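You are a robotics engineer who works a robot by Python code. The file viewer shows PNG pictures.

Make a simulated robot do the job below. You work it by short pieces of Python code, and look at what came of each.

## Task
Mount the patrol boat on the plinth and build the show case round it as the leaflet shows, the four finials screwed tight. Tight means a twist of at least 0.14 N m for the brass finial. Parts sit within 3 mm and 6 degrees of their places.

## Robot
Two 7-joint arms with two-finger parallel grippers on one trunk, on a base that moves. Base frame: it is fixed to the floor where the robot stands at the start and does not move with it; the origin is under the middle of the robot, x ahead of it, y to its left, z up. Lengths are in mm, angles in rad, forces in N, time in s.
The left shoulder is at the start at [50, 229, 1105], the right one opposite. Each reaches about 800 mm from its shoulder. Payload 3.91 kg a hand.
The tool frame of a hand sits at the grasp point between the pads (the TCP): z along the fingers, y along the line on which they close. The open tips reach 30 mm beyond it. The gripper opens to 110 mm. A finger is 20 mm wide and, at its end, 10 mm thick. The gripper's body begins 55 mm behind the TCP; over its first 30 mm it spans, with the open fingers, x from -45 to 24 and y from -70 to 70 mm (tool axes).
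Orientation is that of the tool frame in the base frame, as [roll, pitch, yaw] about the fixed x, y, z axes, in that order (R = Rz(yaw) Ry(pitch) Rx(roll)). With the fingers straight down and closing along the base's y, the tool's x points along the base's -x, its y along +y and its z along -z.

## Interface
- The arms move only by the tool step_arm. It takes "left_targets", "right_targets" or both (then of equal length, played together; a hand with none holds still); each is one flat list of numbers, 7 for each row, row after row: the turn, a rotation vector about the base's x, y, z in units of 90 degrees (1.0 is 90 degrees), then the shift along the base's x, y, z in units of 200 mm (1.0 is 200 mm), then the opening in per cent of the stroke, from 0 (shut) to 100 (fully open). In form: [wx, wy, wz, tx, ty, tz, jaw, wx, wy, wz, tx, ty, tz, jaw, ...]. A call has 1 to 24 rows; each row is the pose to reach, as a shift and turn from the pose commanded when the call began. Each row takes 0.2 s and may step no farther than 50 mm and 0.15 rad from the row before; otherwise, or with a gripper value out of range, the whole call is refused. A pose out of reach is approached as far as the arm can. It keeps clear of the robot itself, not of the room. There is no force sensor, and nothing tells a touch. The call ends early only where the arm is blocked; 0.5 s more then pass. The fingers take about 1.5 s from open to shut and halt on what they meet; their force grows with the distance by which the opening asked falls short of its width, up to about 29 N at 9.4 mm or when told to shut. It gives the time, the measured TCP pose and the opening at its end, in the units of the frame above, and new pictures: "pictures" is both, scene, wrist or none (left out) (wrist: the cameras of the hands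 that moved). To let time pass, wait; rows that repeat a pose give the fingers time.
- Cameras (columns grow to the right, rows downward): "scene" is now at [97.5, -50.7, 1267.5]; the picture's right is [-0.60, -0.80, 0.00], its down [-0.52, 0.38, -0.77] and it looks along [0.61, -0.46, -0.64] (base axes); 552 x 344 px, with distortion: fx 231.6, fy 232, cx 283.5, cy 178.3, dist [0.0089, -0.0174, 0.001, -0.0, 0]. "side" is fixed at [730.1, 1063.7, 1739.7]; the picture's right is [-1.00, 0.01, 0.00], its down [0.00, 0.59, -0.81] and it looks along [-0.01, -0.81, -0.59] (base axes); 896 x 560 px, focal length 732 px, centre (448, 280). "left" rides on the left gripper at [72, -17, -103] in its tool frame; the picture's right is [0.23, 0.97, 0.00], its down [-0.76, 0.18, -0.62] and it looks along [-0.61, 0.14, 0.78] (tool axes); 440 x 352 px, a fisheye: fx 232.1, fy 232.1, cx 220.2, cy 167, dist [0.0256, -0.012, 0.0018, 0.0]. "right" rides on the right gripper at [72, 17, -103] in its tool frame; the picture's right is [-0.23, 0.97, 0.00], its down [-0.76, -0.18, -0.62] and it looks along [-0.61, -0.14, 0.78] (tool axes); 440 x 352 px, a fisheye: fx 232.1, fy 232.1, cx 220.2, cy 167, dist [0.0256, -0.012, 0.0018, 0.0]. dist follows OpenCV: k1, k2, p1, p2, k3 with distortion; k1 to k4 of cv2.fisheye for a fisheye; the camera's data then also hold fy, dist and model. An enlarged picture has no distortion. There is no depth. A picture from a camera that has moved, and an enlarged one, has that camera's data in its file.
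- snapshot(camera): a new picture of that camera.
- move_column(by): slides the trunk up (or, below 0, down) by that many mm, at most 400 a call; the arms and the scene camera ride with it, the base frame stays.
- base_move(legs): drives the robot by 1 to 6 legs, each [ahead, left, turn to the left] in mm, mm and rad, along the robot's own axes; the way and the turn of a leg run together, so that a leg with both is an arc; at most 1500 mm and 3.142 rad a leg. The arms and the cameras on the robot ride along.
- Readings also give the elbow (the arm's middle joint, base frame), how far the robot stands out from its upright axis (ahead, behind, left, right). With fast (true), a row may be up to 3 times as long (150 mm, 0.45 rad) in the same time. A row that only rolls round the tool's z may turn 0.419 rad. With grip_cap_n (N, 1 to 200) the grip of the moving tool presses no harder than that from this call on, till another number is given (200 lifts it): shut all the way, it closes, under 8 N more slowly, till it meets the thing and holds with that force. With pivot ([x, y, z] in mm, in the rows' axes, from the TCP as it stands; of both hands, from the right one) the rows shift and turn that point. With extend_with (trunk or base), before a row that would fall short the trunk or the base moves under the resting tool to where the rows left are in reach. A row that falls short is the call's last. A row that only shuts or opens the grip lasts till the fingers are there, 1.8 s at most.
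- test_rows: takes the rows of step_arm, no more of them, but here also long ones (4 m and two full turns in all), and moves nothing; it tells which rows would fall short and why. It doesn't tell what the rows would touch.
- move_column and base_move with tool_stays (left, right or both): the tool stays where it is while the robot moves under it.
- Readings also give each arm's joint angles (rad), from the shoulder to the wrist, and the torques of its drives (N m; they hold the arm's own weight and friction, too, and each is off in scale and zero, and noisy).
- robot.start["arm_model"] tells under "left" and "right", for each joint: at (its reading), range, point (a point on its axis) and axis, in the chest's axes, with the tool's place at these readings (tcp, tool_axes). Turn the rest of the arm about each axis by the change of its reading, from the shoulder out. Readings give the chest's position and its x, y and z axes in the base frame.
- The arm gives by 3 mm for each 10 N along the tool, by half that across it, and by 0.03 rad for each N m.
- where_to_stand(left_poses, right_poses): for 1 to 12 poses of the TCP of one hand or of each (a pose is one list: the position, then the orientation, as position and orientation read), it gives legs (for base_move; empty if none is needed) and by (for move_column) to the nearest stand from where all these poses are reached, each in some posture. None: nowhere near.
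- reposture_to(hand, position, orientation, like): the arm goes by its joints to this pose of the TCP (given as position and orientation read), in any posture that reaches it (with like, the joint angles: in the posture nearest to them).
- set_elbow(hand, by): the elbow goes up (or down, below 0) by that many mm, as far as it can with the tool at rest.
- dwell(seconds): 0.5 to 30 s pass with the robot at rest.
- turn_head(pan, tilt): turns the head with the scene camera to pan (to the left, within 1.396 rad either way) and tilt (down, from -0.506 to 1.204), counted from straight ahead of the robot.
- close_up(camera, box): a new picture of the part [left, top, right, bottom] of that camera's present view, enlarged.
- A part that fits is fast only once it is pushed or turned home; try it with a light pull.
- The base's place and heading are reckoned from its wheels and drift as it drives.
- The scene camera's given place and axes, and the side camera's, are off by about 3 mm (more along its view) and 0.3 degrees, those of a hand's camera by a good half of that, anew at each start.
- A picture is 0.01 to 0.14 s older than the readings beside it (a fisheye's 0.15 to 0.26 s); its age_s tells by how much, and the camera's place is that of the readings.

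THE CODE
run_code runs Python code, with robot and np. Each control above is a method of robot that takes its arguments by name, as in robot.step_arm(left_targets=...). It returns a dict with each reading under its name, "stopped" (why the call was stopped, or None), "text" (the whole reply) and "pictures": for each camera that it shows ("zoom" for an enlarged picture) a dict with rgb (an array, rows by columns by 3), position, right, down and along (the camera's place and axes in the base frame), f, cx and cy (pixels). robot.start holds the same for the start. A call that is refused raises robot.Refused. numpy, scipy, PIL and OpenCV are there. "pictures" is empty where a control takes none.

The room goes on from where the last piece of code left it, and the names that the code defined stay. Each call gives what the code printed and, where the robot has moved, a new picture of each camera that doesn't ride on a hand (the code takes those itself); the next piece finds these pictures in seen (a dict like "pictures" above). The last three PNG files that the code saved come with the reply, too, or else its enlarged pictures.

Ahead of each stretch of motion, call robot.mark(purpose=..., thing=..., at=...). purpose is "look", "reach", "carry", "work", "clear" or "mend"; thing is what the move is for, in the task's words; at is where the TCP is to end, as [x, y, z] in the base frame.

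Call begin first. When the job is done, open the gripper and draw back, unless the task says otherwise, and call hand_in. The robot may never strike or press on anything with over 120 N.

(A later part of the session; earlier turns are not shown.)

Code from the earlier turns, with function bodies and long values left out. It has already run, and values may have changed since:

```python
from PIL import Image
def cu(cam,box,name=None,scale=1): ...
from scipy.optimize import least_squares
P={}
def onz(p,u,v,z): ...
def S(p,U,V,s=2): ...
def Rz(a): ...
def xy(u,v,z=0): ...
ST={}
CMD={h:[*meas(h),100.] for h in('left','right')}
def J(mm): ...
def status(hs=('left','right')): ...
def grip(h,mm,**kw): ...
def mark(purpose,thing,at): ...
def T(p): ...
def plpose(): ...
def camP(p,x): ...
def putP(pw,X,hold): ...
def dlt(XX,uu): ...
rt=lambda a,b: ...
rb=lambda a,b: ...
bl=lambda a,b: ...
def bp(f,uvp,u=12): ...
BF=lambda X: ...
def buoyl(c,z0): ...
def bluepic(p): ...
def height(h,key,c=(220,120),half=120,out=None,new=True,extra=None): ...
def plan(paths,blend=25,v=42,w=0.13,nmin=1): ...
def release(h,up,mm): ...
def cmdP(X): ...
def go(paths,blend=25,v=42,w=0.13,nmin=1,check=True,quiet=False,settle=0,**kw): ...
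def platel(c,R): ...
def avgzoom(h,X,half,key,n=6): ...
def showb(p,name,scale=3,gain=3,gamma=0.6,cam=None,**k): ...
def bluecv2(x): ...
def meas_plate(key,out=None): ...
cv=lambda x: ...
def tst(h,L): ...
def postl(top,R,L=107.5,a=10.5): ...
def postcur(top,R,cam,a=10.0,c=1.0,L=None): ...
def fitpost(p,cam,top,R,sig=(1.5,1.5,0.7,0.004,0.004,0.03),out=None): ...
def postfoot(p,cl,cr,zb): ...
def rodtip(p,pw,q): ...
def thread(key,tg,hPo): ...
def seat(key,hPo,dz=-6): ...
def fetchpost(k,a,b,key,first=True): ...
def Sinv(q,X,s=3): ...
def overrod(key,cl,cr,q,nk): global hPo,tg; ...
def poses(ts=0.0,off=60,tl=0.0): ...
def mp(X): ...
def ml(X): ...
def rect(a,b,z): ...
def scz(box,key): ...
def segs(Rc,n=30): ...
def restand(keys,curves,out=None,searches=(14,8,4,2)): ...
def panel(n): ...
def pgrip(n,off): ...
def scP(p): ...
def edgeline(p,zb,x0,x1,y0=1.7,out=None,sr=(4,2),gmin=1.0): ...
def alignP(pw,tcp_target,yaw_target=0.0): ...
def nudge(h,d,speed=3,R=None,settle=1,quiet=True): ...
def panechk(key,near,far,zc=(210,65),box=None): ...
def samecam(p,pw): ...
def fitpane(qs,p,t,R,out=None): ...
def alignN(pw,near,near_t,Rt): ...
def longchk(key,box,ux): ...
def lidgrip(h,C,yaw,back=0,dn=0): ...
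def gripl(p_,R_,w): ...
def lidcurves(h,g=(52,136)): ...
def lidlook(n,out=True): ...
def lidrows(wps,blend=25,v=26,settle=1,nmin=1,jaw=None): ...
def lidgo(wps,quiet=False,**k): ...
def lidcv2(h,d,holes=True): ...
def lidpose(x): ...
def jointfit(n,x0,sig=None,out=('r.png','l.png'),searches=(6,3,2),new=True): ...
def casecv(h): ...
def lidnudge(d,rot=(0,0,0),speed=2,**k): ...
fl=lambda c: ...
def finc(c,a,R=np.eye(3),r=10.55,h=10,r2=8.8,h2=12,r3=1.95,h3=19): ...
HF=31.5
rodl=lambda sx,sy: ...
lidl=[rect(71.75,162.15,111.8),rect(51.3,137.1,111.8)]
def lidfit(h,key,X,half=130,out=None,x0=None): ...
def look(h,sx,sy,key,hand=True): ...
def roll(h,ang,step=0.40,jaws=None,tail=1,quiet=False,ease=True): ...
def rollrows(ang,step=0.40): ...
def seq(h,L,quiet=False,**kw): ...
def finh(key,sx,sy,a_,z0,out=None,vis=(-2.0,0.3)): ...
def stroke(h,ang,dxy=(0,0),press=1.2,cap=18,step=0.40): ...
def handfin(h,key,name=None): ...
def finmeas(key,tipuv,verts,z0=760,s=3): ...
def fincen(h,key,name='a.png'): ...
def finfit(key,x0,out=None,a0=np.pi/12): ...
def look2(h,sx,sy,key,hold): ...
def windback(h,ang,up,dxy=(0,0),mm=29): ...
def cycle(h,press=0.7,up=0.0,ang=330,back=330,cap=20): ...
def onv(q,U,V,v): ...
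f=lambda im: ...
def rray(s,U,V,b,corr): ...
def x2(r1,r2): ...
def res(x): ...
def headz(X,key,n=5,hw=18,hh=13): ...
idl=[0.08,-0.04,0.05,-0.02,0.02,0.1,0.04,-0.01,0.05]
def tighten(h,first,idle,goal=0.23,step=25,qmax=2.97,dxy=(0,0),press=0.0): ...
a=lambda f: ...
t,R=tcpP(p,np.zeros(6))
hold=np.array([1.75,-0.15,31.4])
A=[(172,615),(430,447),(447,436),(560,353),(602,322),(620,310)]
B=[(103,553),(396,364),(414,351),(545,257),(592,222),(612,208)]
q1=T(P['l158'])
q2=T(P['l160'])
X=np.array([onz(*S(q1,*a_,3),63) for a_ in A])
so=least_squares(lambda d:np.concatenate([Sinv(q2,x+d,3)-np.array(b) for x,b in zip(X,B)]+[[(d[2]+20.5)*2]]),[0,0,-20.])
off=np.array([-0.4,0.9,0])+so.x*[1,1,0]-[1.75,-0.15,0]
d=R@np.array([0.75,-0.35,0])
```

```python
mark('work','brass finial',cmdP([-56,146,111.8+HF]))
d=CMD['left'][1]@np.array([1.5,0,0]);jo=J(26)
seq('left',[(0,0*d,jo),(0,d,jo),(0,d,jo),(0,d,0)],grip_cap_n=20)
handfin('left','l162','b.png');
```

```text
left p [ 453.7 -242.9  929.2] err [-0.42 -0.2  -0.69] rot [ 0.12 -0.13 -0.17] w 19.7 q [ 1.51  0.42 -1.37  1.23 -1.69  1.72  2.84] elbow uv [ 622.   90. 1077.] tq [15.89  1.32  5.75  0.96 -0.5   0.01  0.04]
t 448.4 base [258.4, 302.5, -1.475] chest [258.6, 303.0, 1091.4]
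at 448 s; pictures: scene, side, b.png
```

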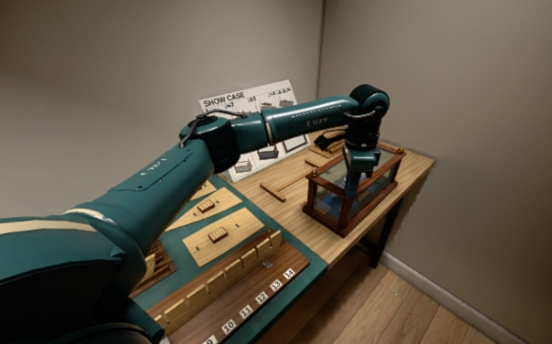

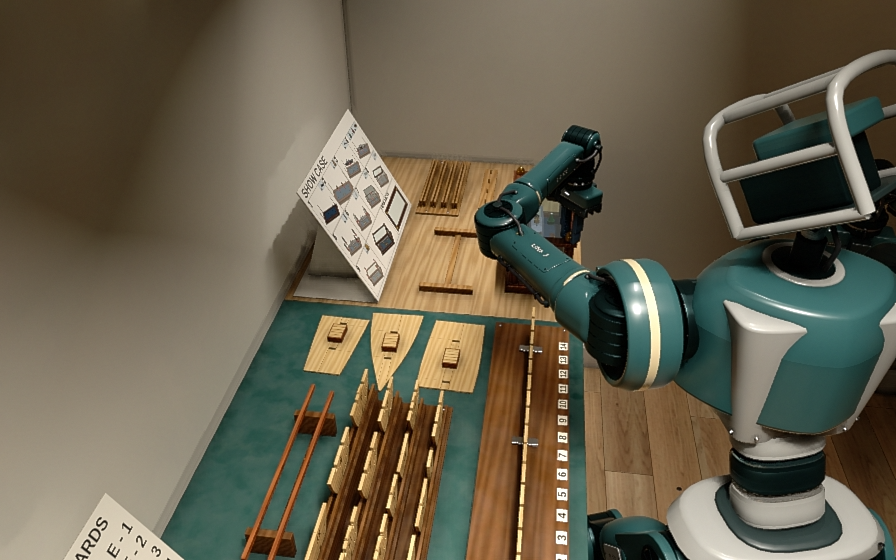

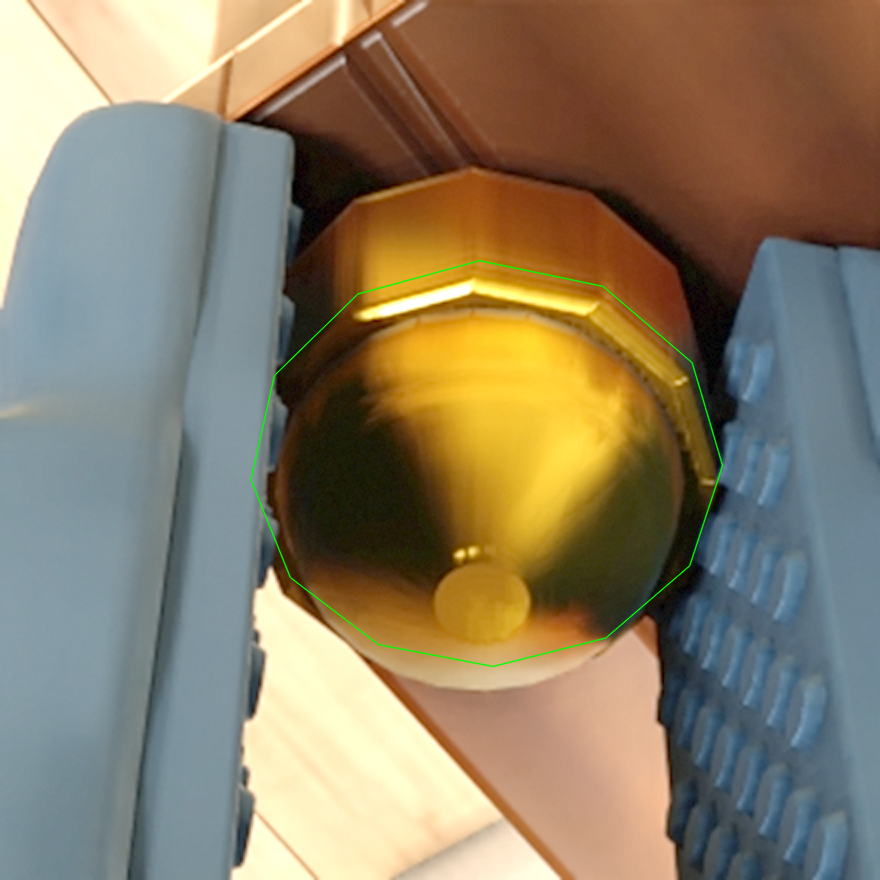

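```python
d=CMD['left'][1]@np.array([-0.3,0,2.2]);ang=np.radians(330)
seq('left',[(0,d,0)]+[(t_,d,0) for t_ in rollrows(ang)]+[(ang,d,0)])
windback('left',np.radians(330),1.9)
look('left',-1,1,'l163',hand=False);handfin('left','l164','b.png');
```

```text
left p [ 454.2 -242.5  928.1] err [0.33 0.37 0.41] rot [ 0.32  0.   -0.09] w 19.7 q [ 1.56  0.43 -1.46  1.23 -1.61  1.67 -2.92] elbow uv [ 623.   91. 1091.] tq [14.67  0.98  5.38  0.6  -0.43 -0.27  0.03]
t 452.4 base [258.5, 302.4, -1.475] chest [258.7, 303.1, 1091.4]
left p [ 452.1 -243.3  928.5] err [-1.77 -0.43 -1.09] rot [-0.14  0.05 -0.06] w 28.9 q [ 1.5   0.41 -1.35  1.23 -1.7   1.72  2.84] elbow uv [ 621.   87. 1075.] tq [15.29  0.26  5.79  1.73 -0.07  0.16  0.06]
t 457.2 base [258.5, 302.4, -1.475] chest [258.7, 302.7, 1091.9]
tcp [-56.94 144.73 145.11] bottom [-56.96 144.65 113.61] cmd [-56.06 145.08 146.1 ]
at 457 s; pictures: scene, side, a.png, b.png
```

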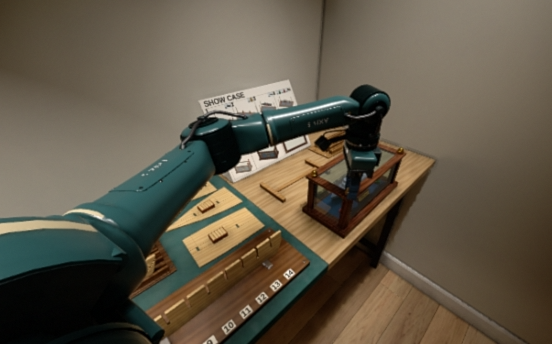

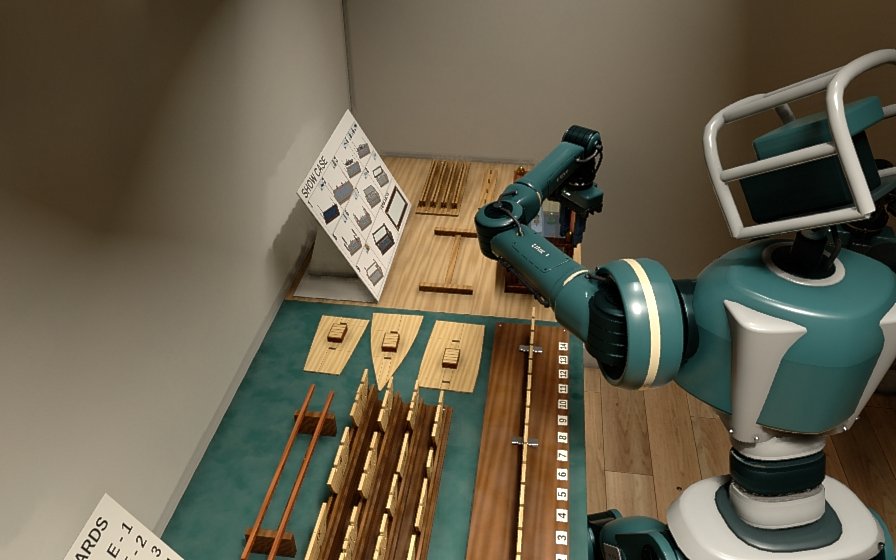

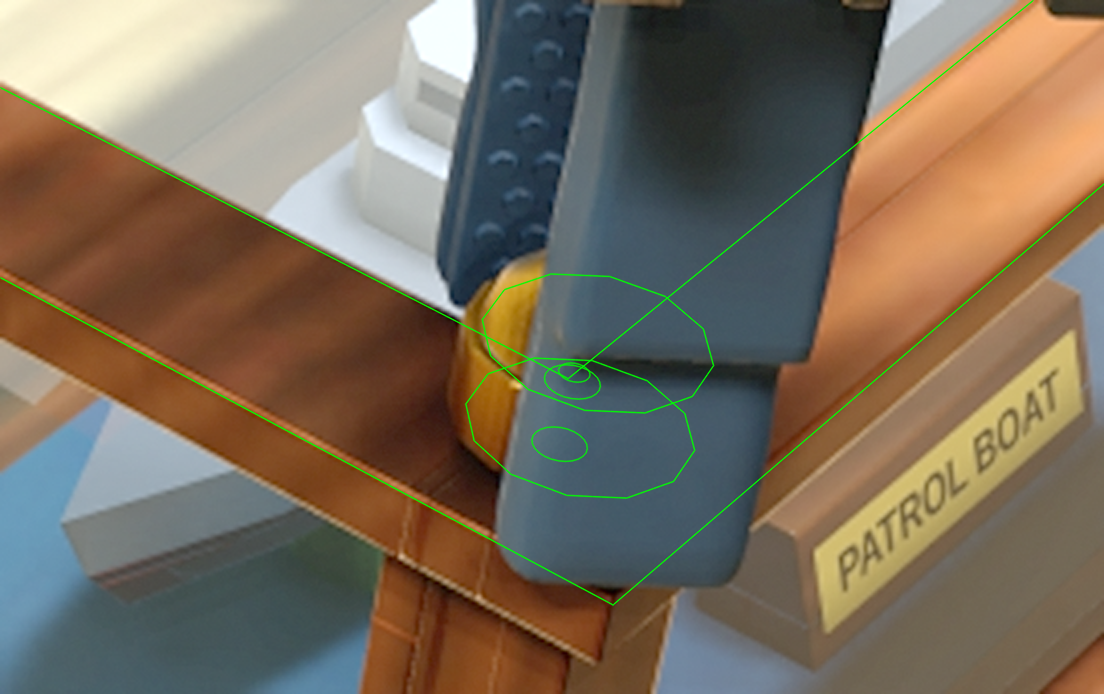

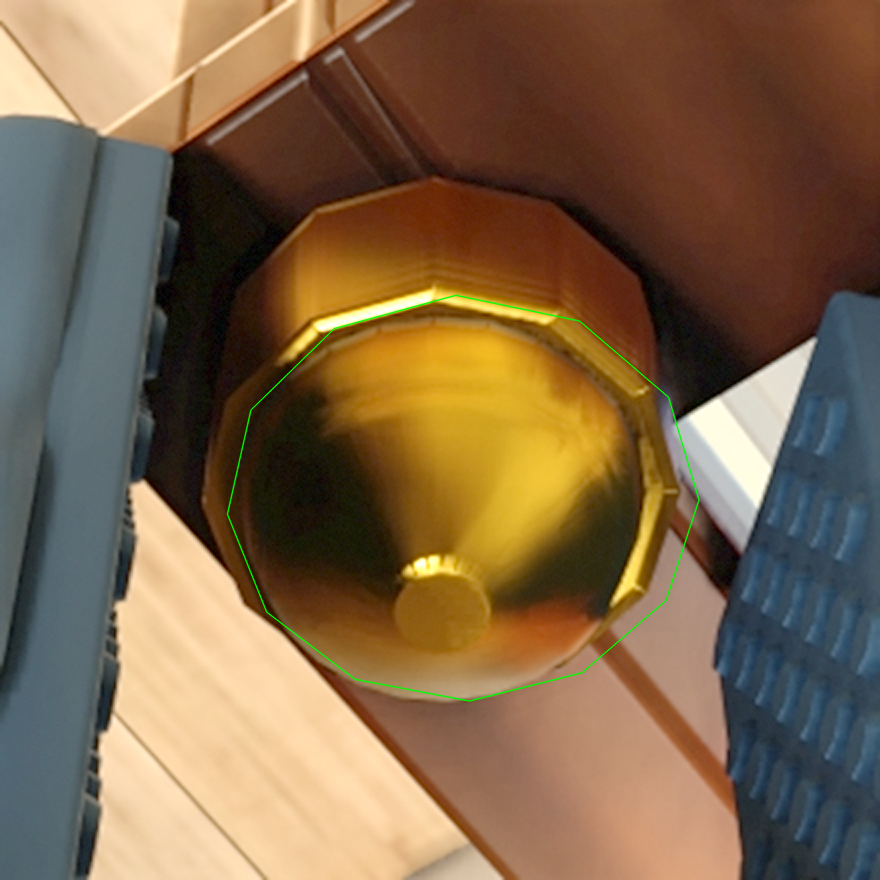

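```python
for i in range(3):
    stroke('left',np.radians(330),(-0.1,1.0) if i==0 else (0,0),press=0.55,cap=20);tq=ST['left_joint torques'][6];idl.append(tq)
    if abs(tq-0.03)>0.14: break
    windback('left',np.radians(330 if i<2 else 300),0);idl.append(ST['left_joint torques'][6])
print(np.mean(idl),np.std(idl))
look('left',-1,1,'l165',hand=False);handfin('left','l166','b.png');
```

```text
left p [ 452.3 -240.8  928.1] err [-1.61  1.06 -0.94] rot [-0.42  0.05  0.25] w 19.6 q [ 1.56  0.43 -1.46  1.24 -1.62  1.66 -2.91] elbow uv [ 628.   88. 1087.] tq [14.98 -0.41  5.62  1.86  0.56  0.29 -0.01]
t 461.8 base [258.5, 302.5, -1.475] chest [259.3, 303.9, 1092.1]
left p [ 453.  -241.   928.3] err [-0.91  0.86 -0.74] rot [-0.19 -0.19  0.23] w 28.9 q [ 1.51  0.42 -1.38  1.24 -1.68  1.71  2.85] elbow uv [ 624.   91. 1078.] tq [15.16  0.34  6.26  1.28 -0.08  0.14  0.01]
t 465.8 base [258.5, 302.4, -1.475] chest [259.2, 304.0, 1091.6]
left p [ 454.8 -241.9  927.6] err [ 0.89 -0.04 -0.89] rot [ 0.11 -0.29  0.14] w 19.7 q [ 1.56  0.42 -1.47  1.23 -1.61  1.67 -2.91] elbow uv [ 626.   88. 1091.] tq [16.97 -0.88  7.23  1.06  0.11 -0.35 -0.02]
t 470.6 base [258.5, 302.5, -1.475] chest [259.4, 304.1, 1091.6]
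left p [ 453.3 -240.6  927.4] err [-0.61  1.26 -1.09] rot [-0.2  -0.06  0.06] w 28.7 q [ 1.52  0.42 -1.39  1.23 -1.67  1.71  2.85] elbow uv [ 625.   92. 1079.] tq [14.64  0.96  5.96  1.38 -0.07  0.06  0.01]
t 474.8 base [258.5, 302.4, -1.475] chest [258.9, 302.8, 1089.5]
left p [ 454.4 -242.1  927. ] err [ 0.49 -0.24 -0.94] rot [-0.22  0.07  0.14] w 19.8 q [ 1.57  0.43 -1.47  1.24 -1.61  1.66 -2.91] elbow uv [ 623.   89. 1090.] tq [15.25 -0.69  5.51  1.54  0.54  0.22 -0.01]
t 479.2 base [258.5, 302.4, -1.475] chest [259.1, 302.7, 1089.5]
left p [ 453.3 -241.   927.3] err [-0.61  0.86 -0.64] rot [-0.1   0.22  0.38] w 28.8 q [ 1.51  0.42 -1.38  1.24 -1.68  1.71  2.33] elbow uv [ 626.   88. 1076.] tq [16.03  1.07  6.04  0.99  0.08  0.24  0.03]
t 483.0 base [258.5, 302.5, -1.475] chest [259.0, 303.2, 1089.6]
0.024285714285714285 0.03898368750075425
tcp [-56.38 146.6  143.7 ] bottom [-56.49 146.54 112.2 ] cmd [-56.16 146.08 144.45]
at 483 s; pictures: scene, side, a.png, b.png
```

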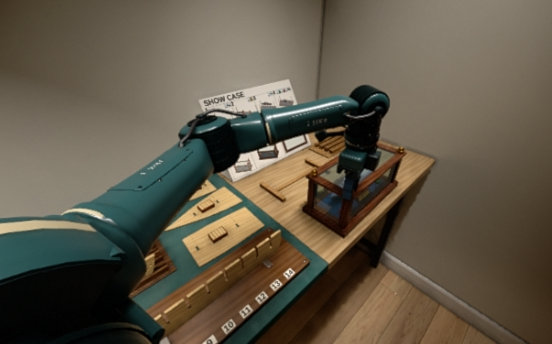

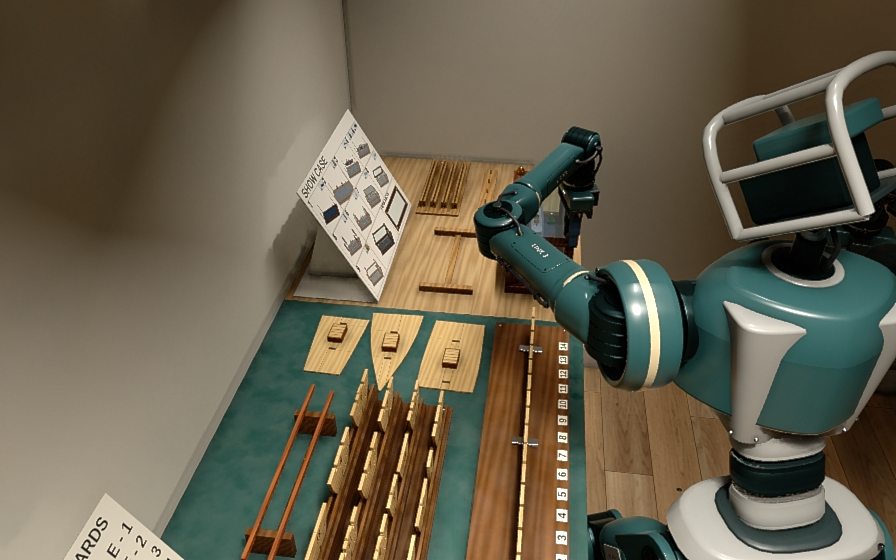

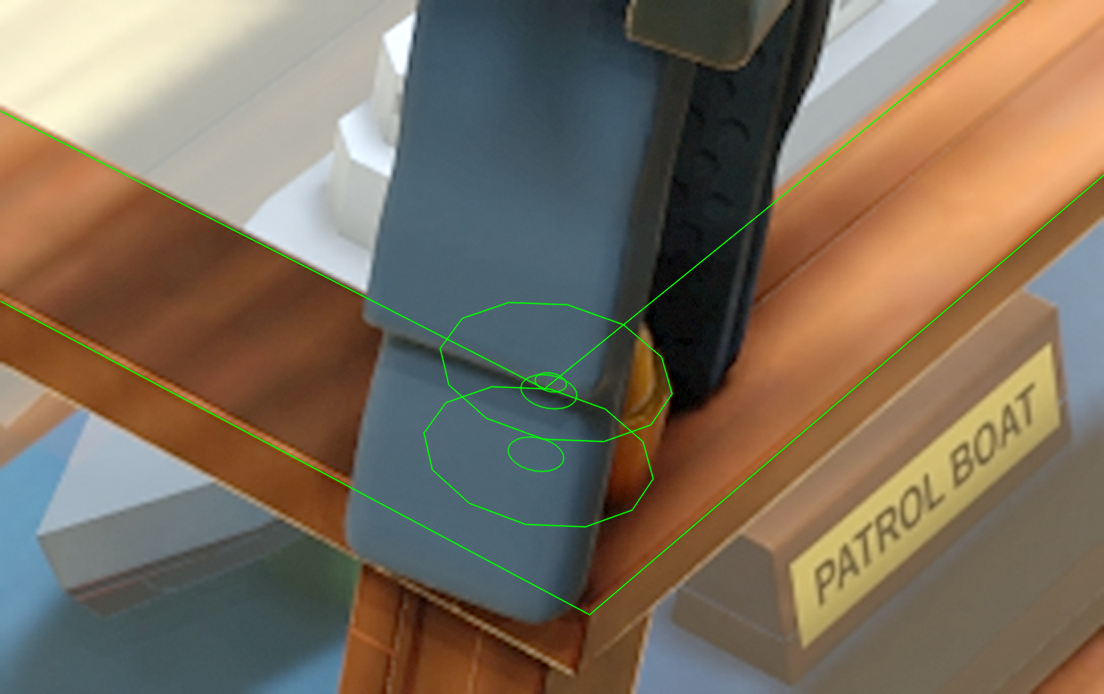

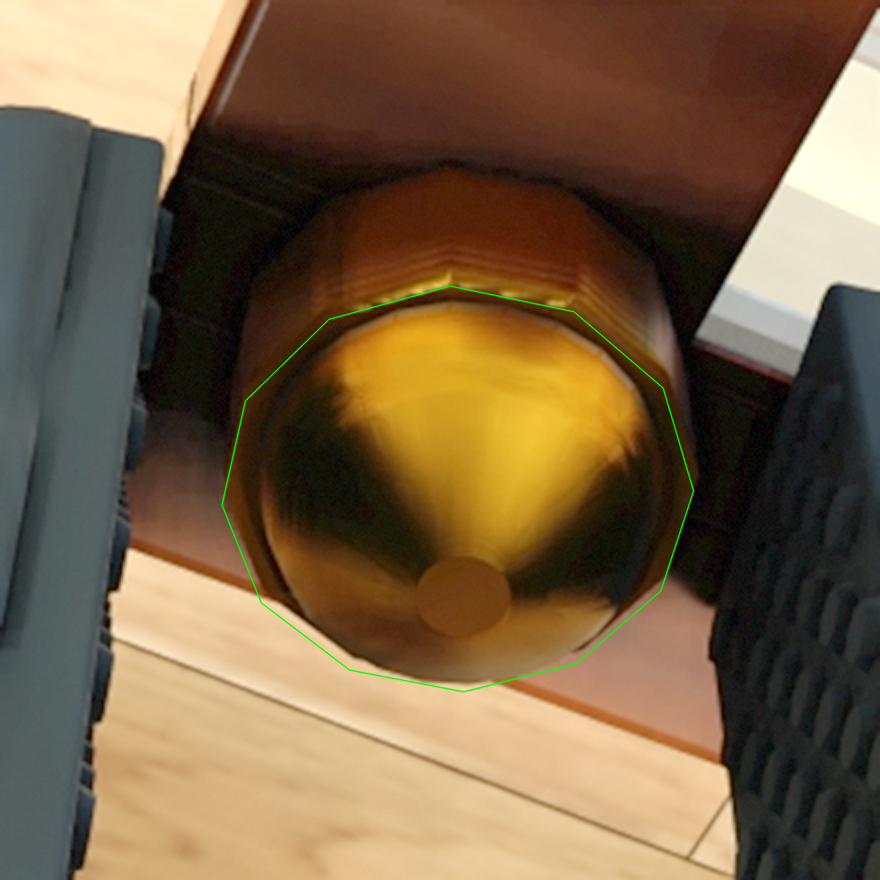

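```python
tighten('left',155,0.025,goal=0.22,step=20,press=0.3)
look('left',-1,1,'l167',hand=False);handfin('left','l168','b.png');
```

```text
left p [ 453.5 -241.8  927.3] err [-0.41  0.06 -0.34] rot [ 0.29 -0.11  0.39] w 19.3 q [ 1.54  0.42 -1.43  1.23 -1.64  1.69 -0.38] elbow uv [ 621.   91. 1087.] tq [16.7  -0.85  7.05  2.21  0.54 -0.24 -0.15]
t 486.2 base [258.5, 302.4, -1.475] chest [259.2, 303.1, 1089.5]
[(155, 0.17, 19.3), (175, 0.2, 19.3), (195, 0.21, 19.3), (215, 0.33, 19.7)]
tcp [-55.2  145.99 143.9 ] bottom [-55.25 146.   112.4 ] cmd [-56.16 146.08 144.15]
at 488 s; pictures: scene, side, a.png, b.png
```

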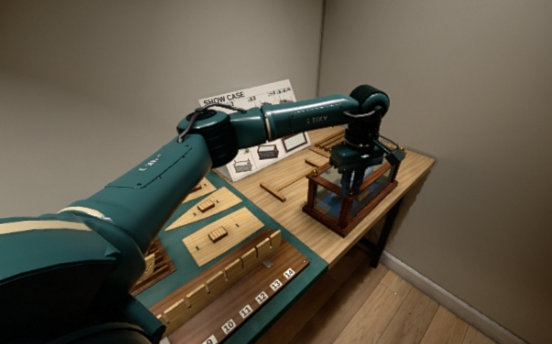

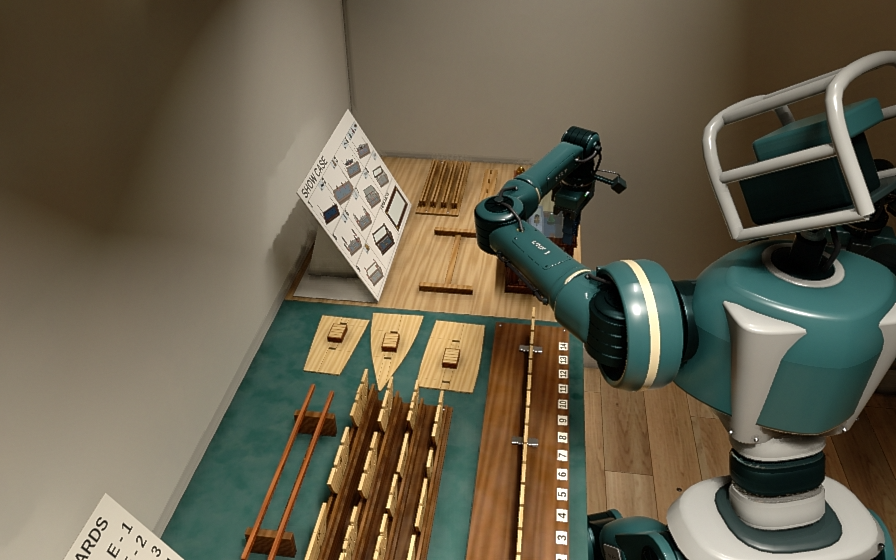

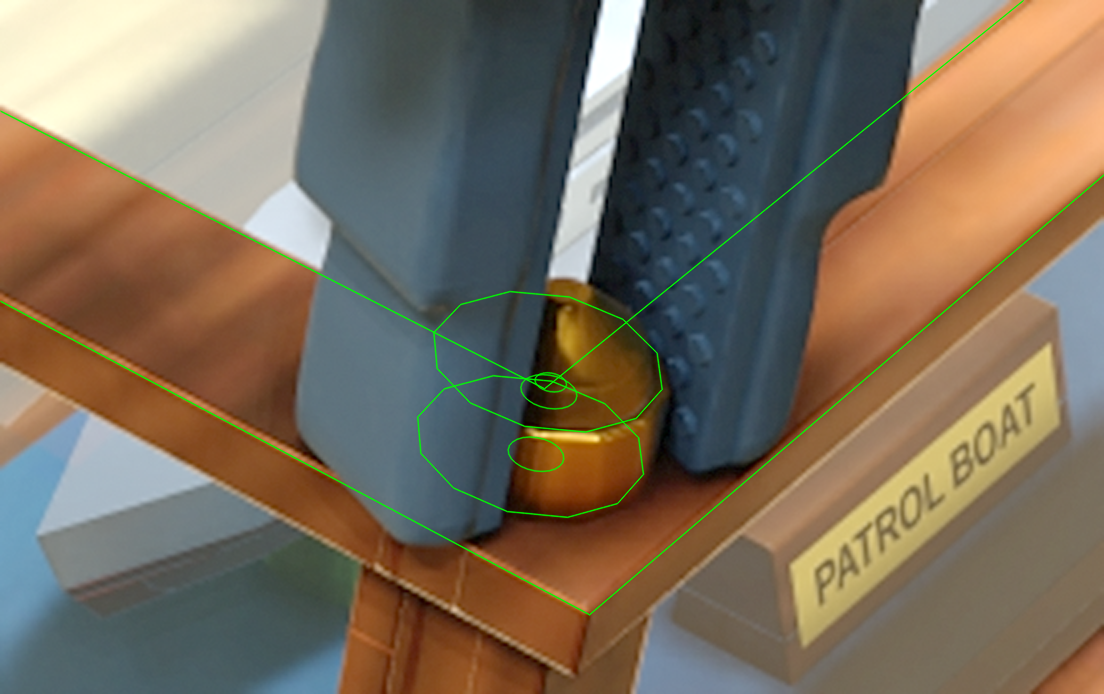

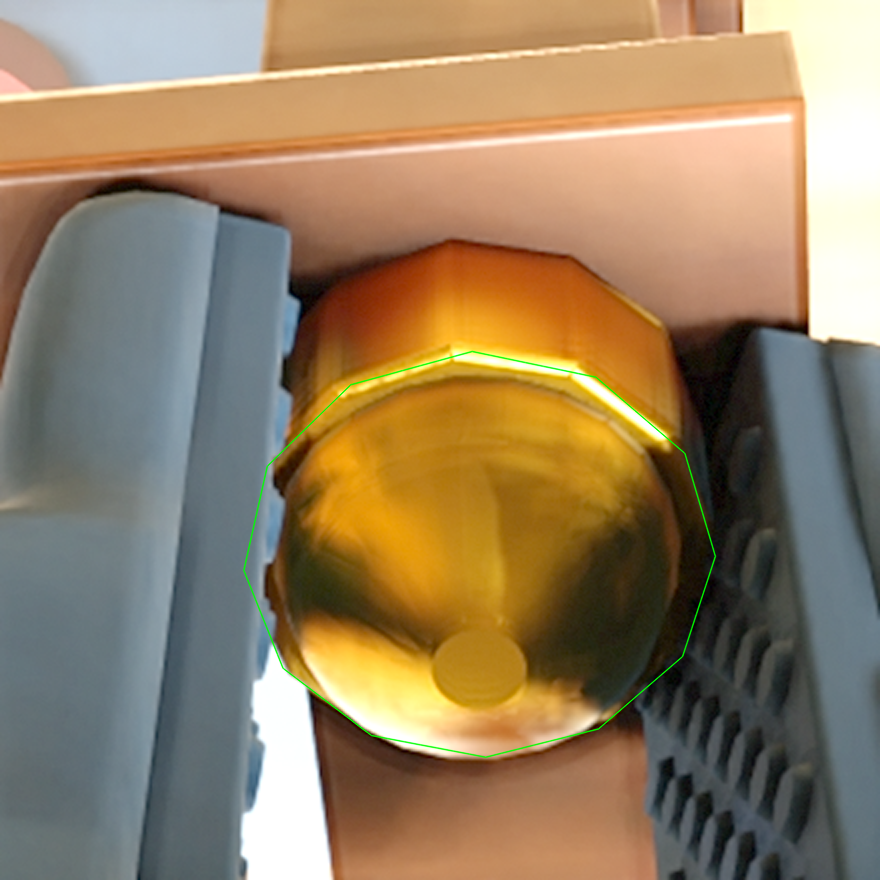

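```python
ims=[]
for k in('l153','l154','l155'):
    p=P[k];showb(p,'t.png',2,1.8,0.6,cam=camP(p,np.zeros(6)),lines=lidl);ims.append(Image.open('t.png').resize((600,600)));print(k,p.get('age_s'),np.degrees(np.arctan2(p['tcp'][1][1,0],p['tcp'][1][0,0])))
o=Image.new('RGB',(1800,600))
for i,m in enumerate(ims):o.paste(m,(600*i,0))
o.save('a.png')
```

```text
l153 0.241 -179.65765603551353
l154 0.241 -179.65765603551353
l155 0.256 170.5375596760012
at 488 s; pictures: t.png, a.png
```

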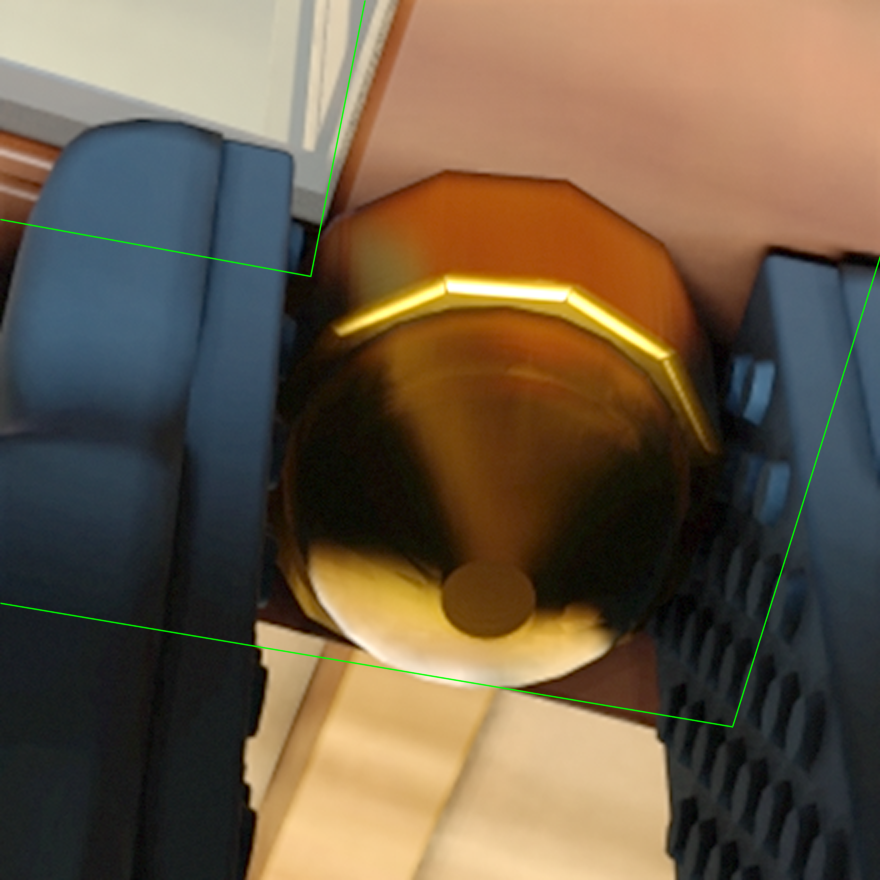

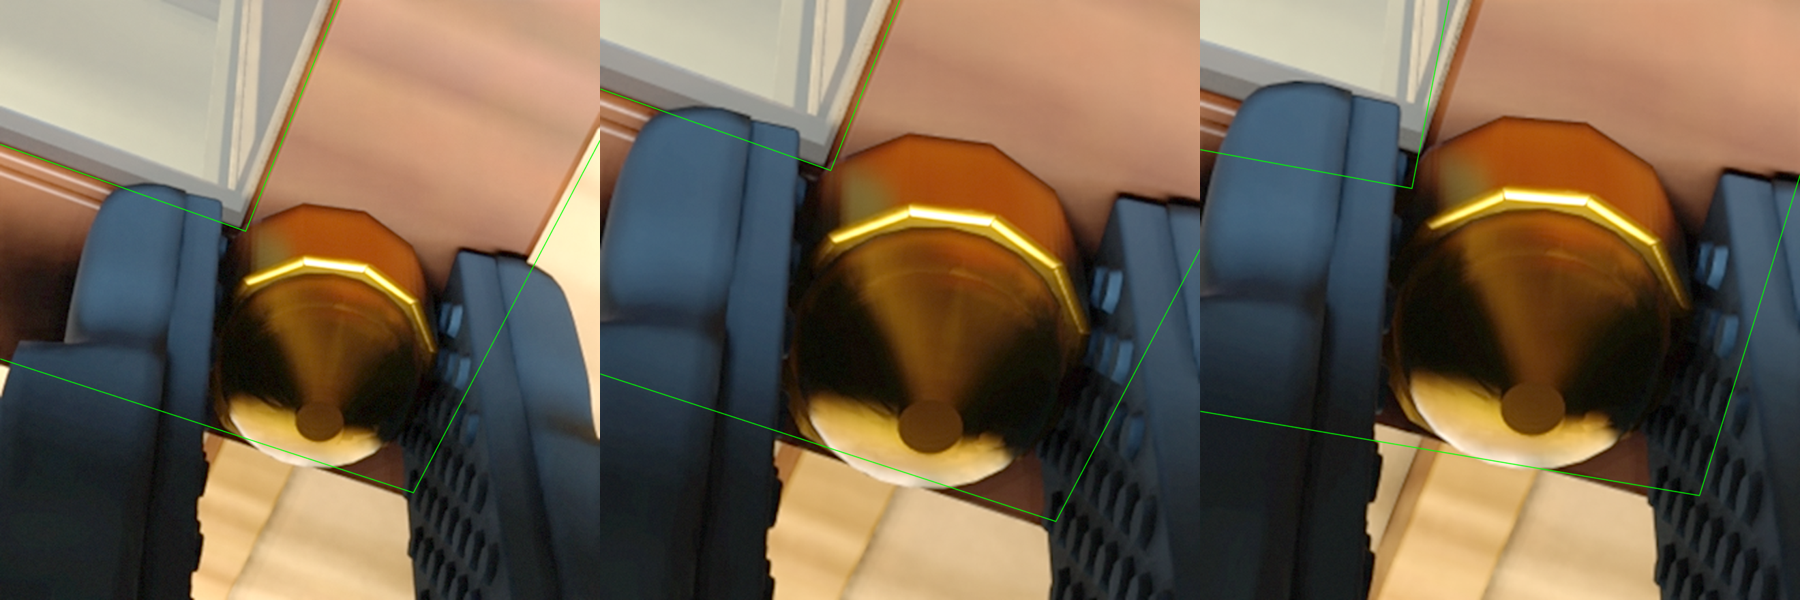

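```python
c0=CMD['left'][0].copy();pk=xy(690,130,1010)
mark('clear','brass finial',pk)
grip('left',34,quiet=True)
R0=CMD['left'][1]
go({'left':[(c0+[0,0,45],None,J(45),30),(pk,Rz(0.8)@R0,J(80),42)]},blend=30,settle=1)
acc=0
for i in range(5):
    z=scz([295,125,415,240],'sc50');acc=acc+z['rgb'].astype(float)
z['rgb']=acc/5
fins=[np.array(c) for sx in(1,-1) for sy in(1,-1) for c in finc([56*sx,146*sy,111.8],0,r=10.35)[:1]]
showb(z,'a.png',2,1.4,0.65,cam=scP(z))
z2=cu('side',[480,150,610,305]);Image.fromarray((255*(z2['rgb']/255.)**0.7).astype(np.uint8)).save('b.png')
z3=cu('scene',[195,75,315,182]);Image.fromarray(z3['rgb']).resize((1104,688),Image.BICUBIC).save('c.png')
```

```text
left p [ 699.7   28.6 1008.4] err [-1.84 -0.34 -1.6 ] rot [0.01 0.06 0.12] w 79.7 q [ 1.64  1.58 -1.25  2.09 -1.37  1.9  -0.89] elbow uv [ 750.  404. 1100.] tq [ 4.73 -1.06  5.79 -0.18  0.01  0.08  0.05]
t 492.3 base [258.5, 302.5, -1.475] chest [259.0, 303.2, 1090.1]
at 492 s; pictures: scene, side, a.png, b.png, c.png
```

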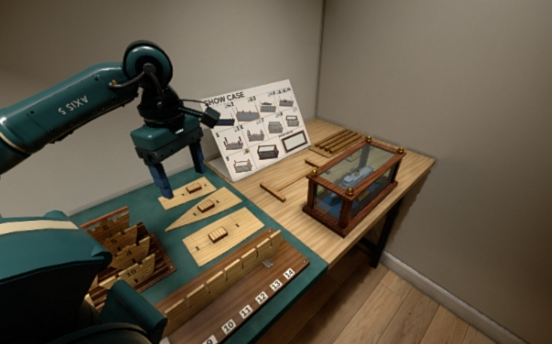

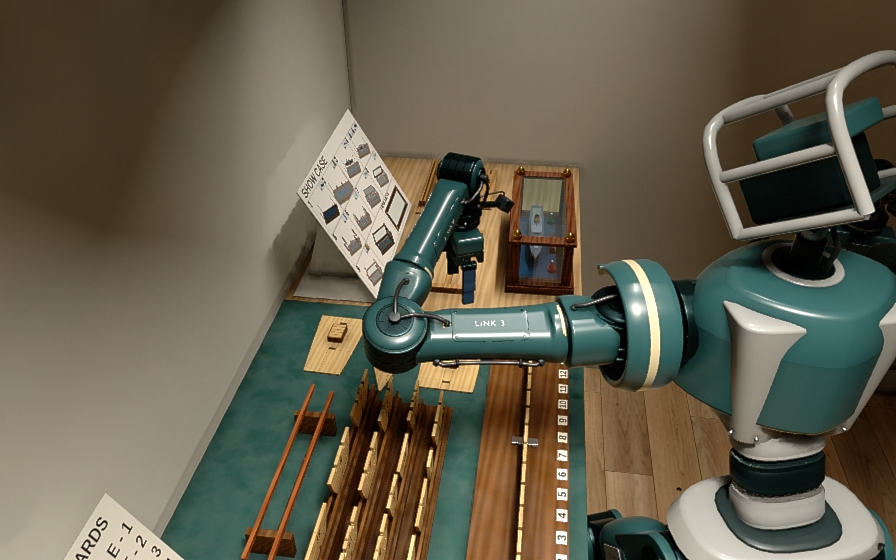

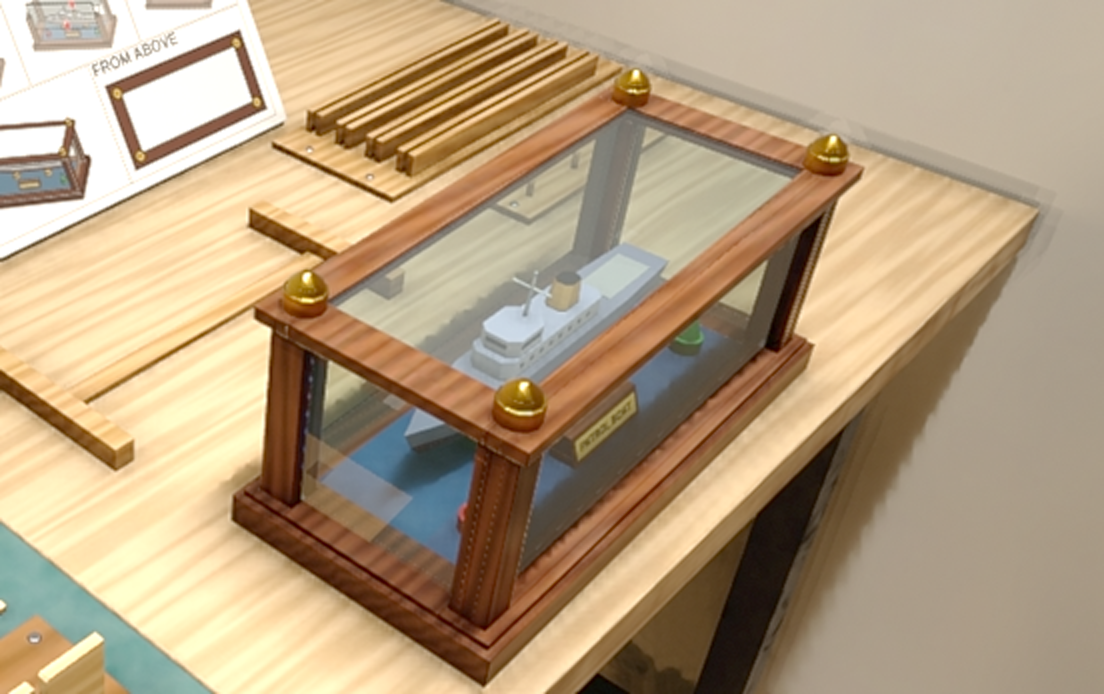

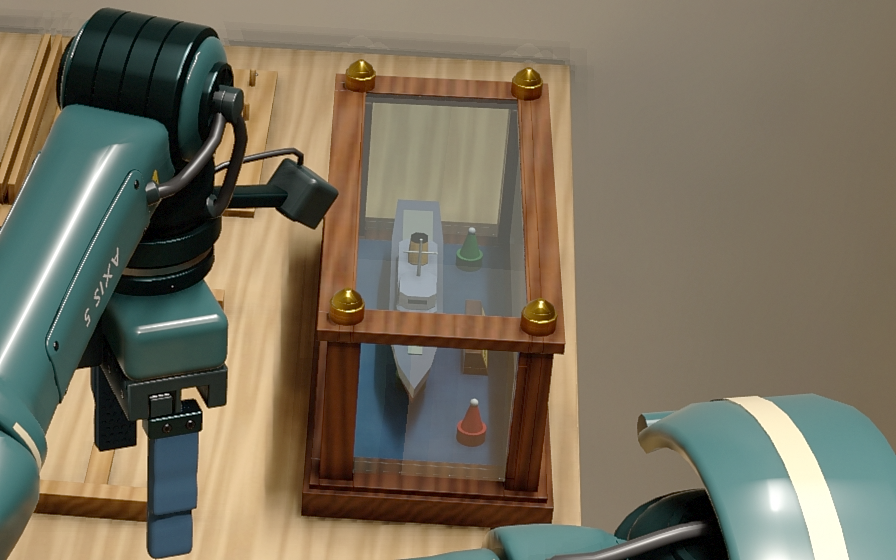

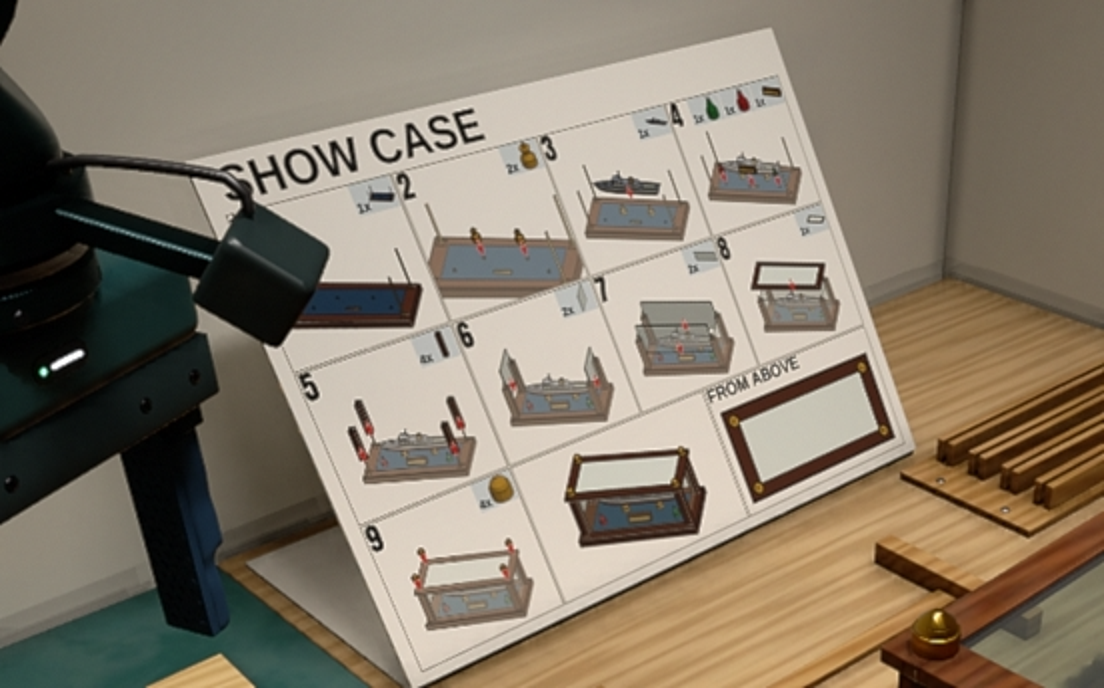

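```python
s=robot.snapshot(camera='side')['pictures']['side']['rgb'];s0=robot.start['pictures']['side']['rgb']
o=np.hstack([s0[90:560,40:620],s[90:560,40:620]]);Image.fromarray((255*(o/255.)**0.75).astype(np.uint8)).resize((1740,705),Image.BICUBIC).save('a.png');status()
```

```text
left p [ 699.7   28.6 1008.4] err [-1.84 -0.34 -1.6 ] rot [0.01 0.06 0.12] w 79.7 q [ 1.64  1.58 -1.25  2.09 -1.37  1.9  -0.89] elbow uv [ 750.  404. 1100.] tq [ 4.73 -1.06  5.79 -0.18  0.01  0.08  0.05]
right p [ 14.1  10.5 971.8] err [ 0.  -0.1  0. ] rot [0. 0. 0.] w 33.6 q [ 1.    1.28 -0.62  2.49 -1.34  1.93  1.62] elbow uv [-263.   72. 1046.] tq [ 6.6   3.13  4.14 -0.64  0.07 -0.01  0.06]
t 492.3 base [258.5, 302.5, -1.475] chest [259.0, 303.2, 1090.1]
at 492 s; pictures: a.png
```

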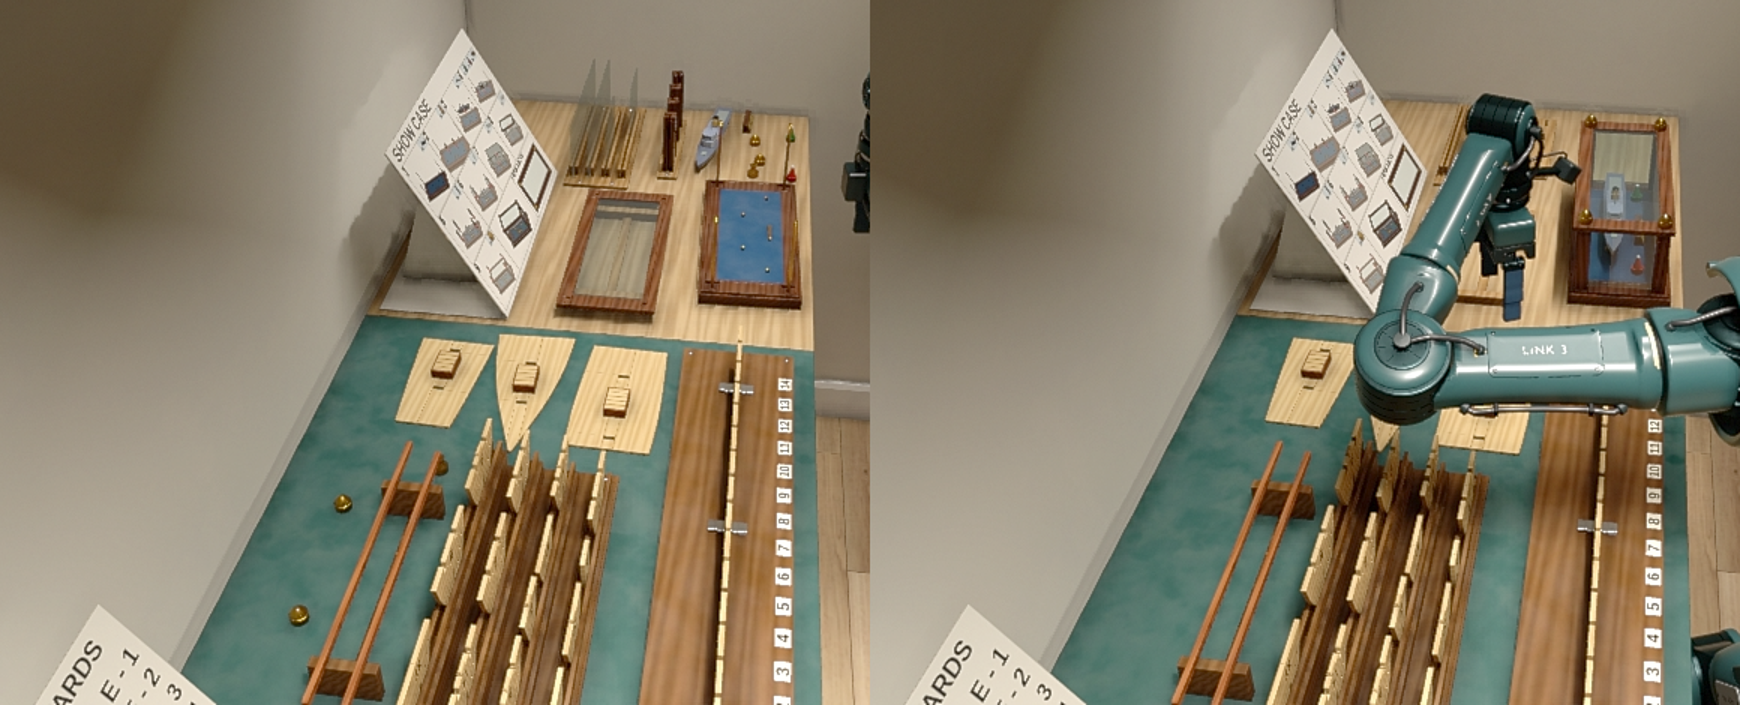

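Request:
hand_in()

```text
Handed in.
```

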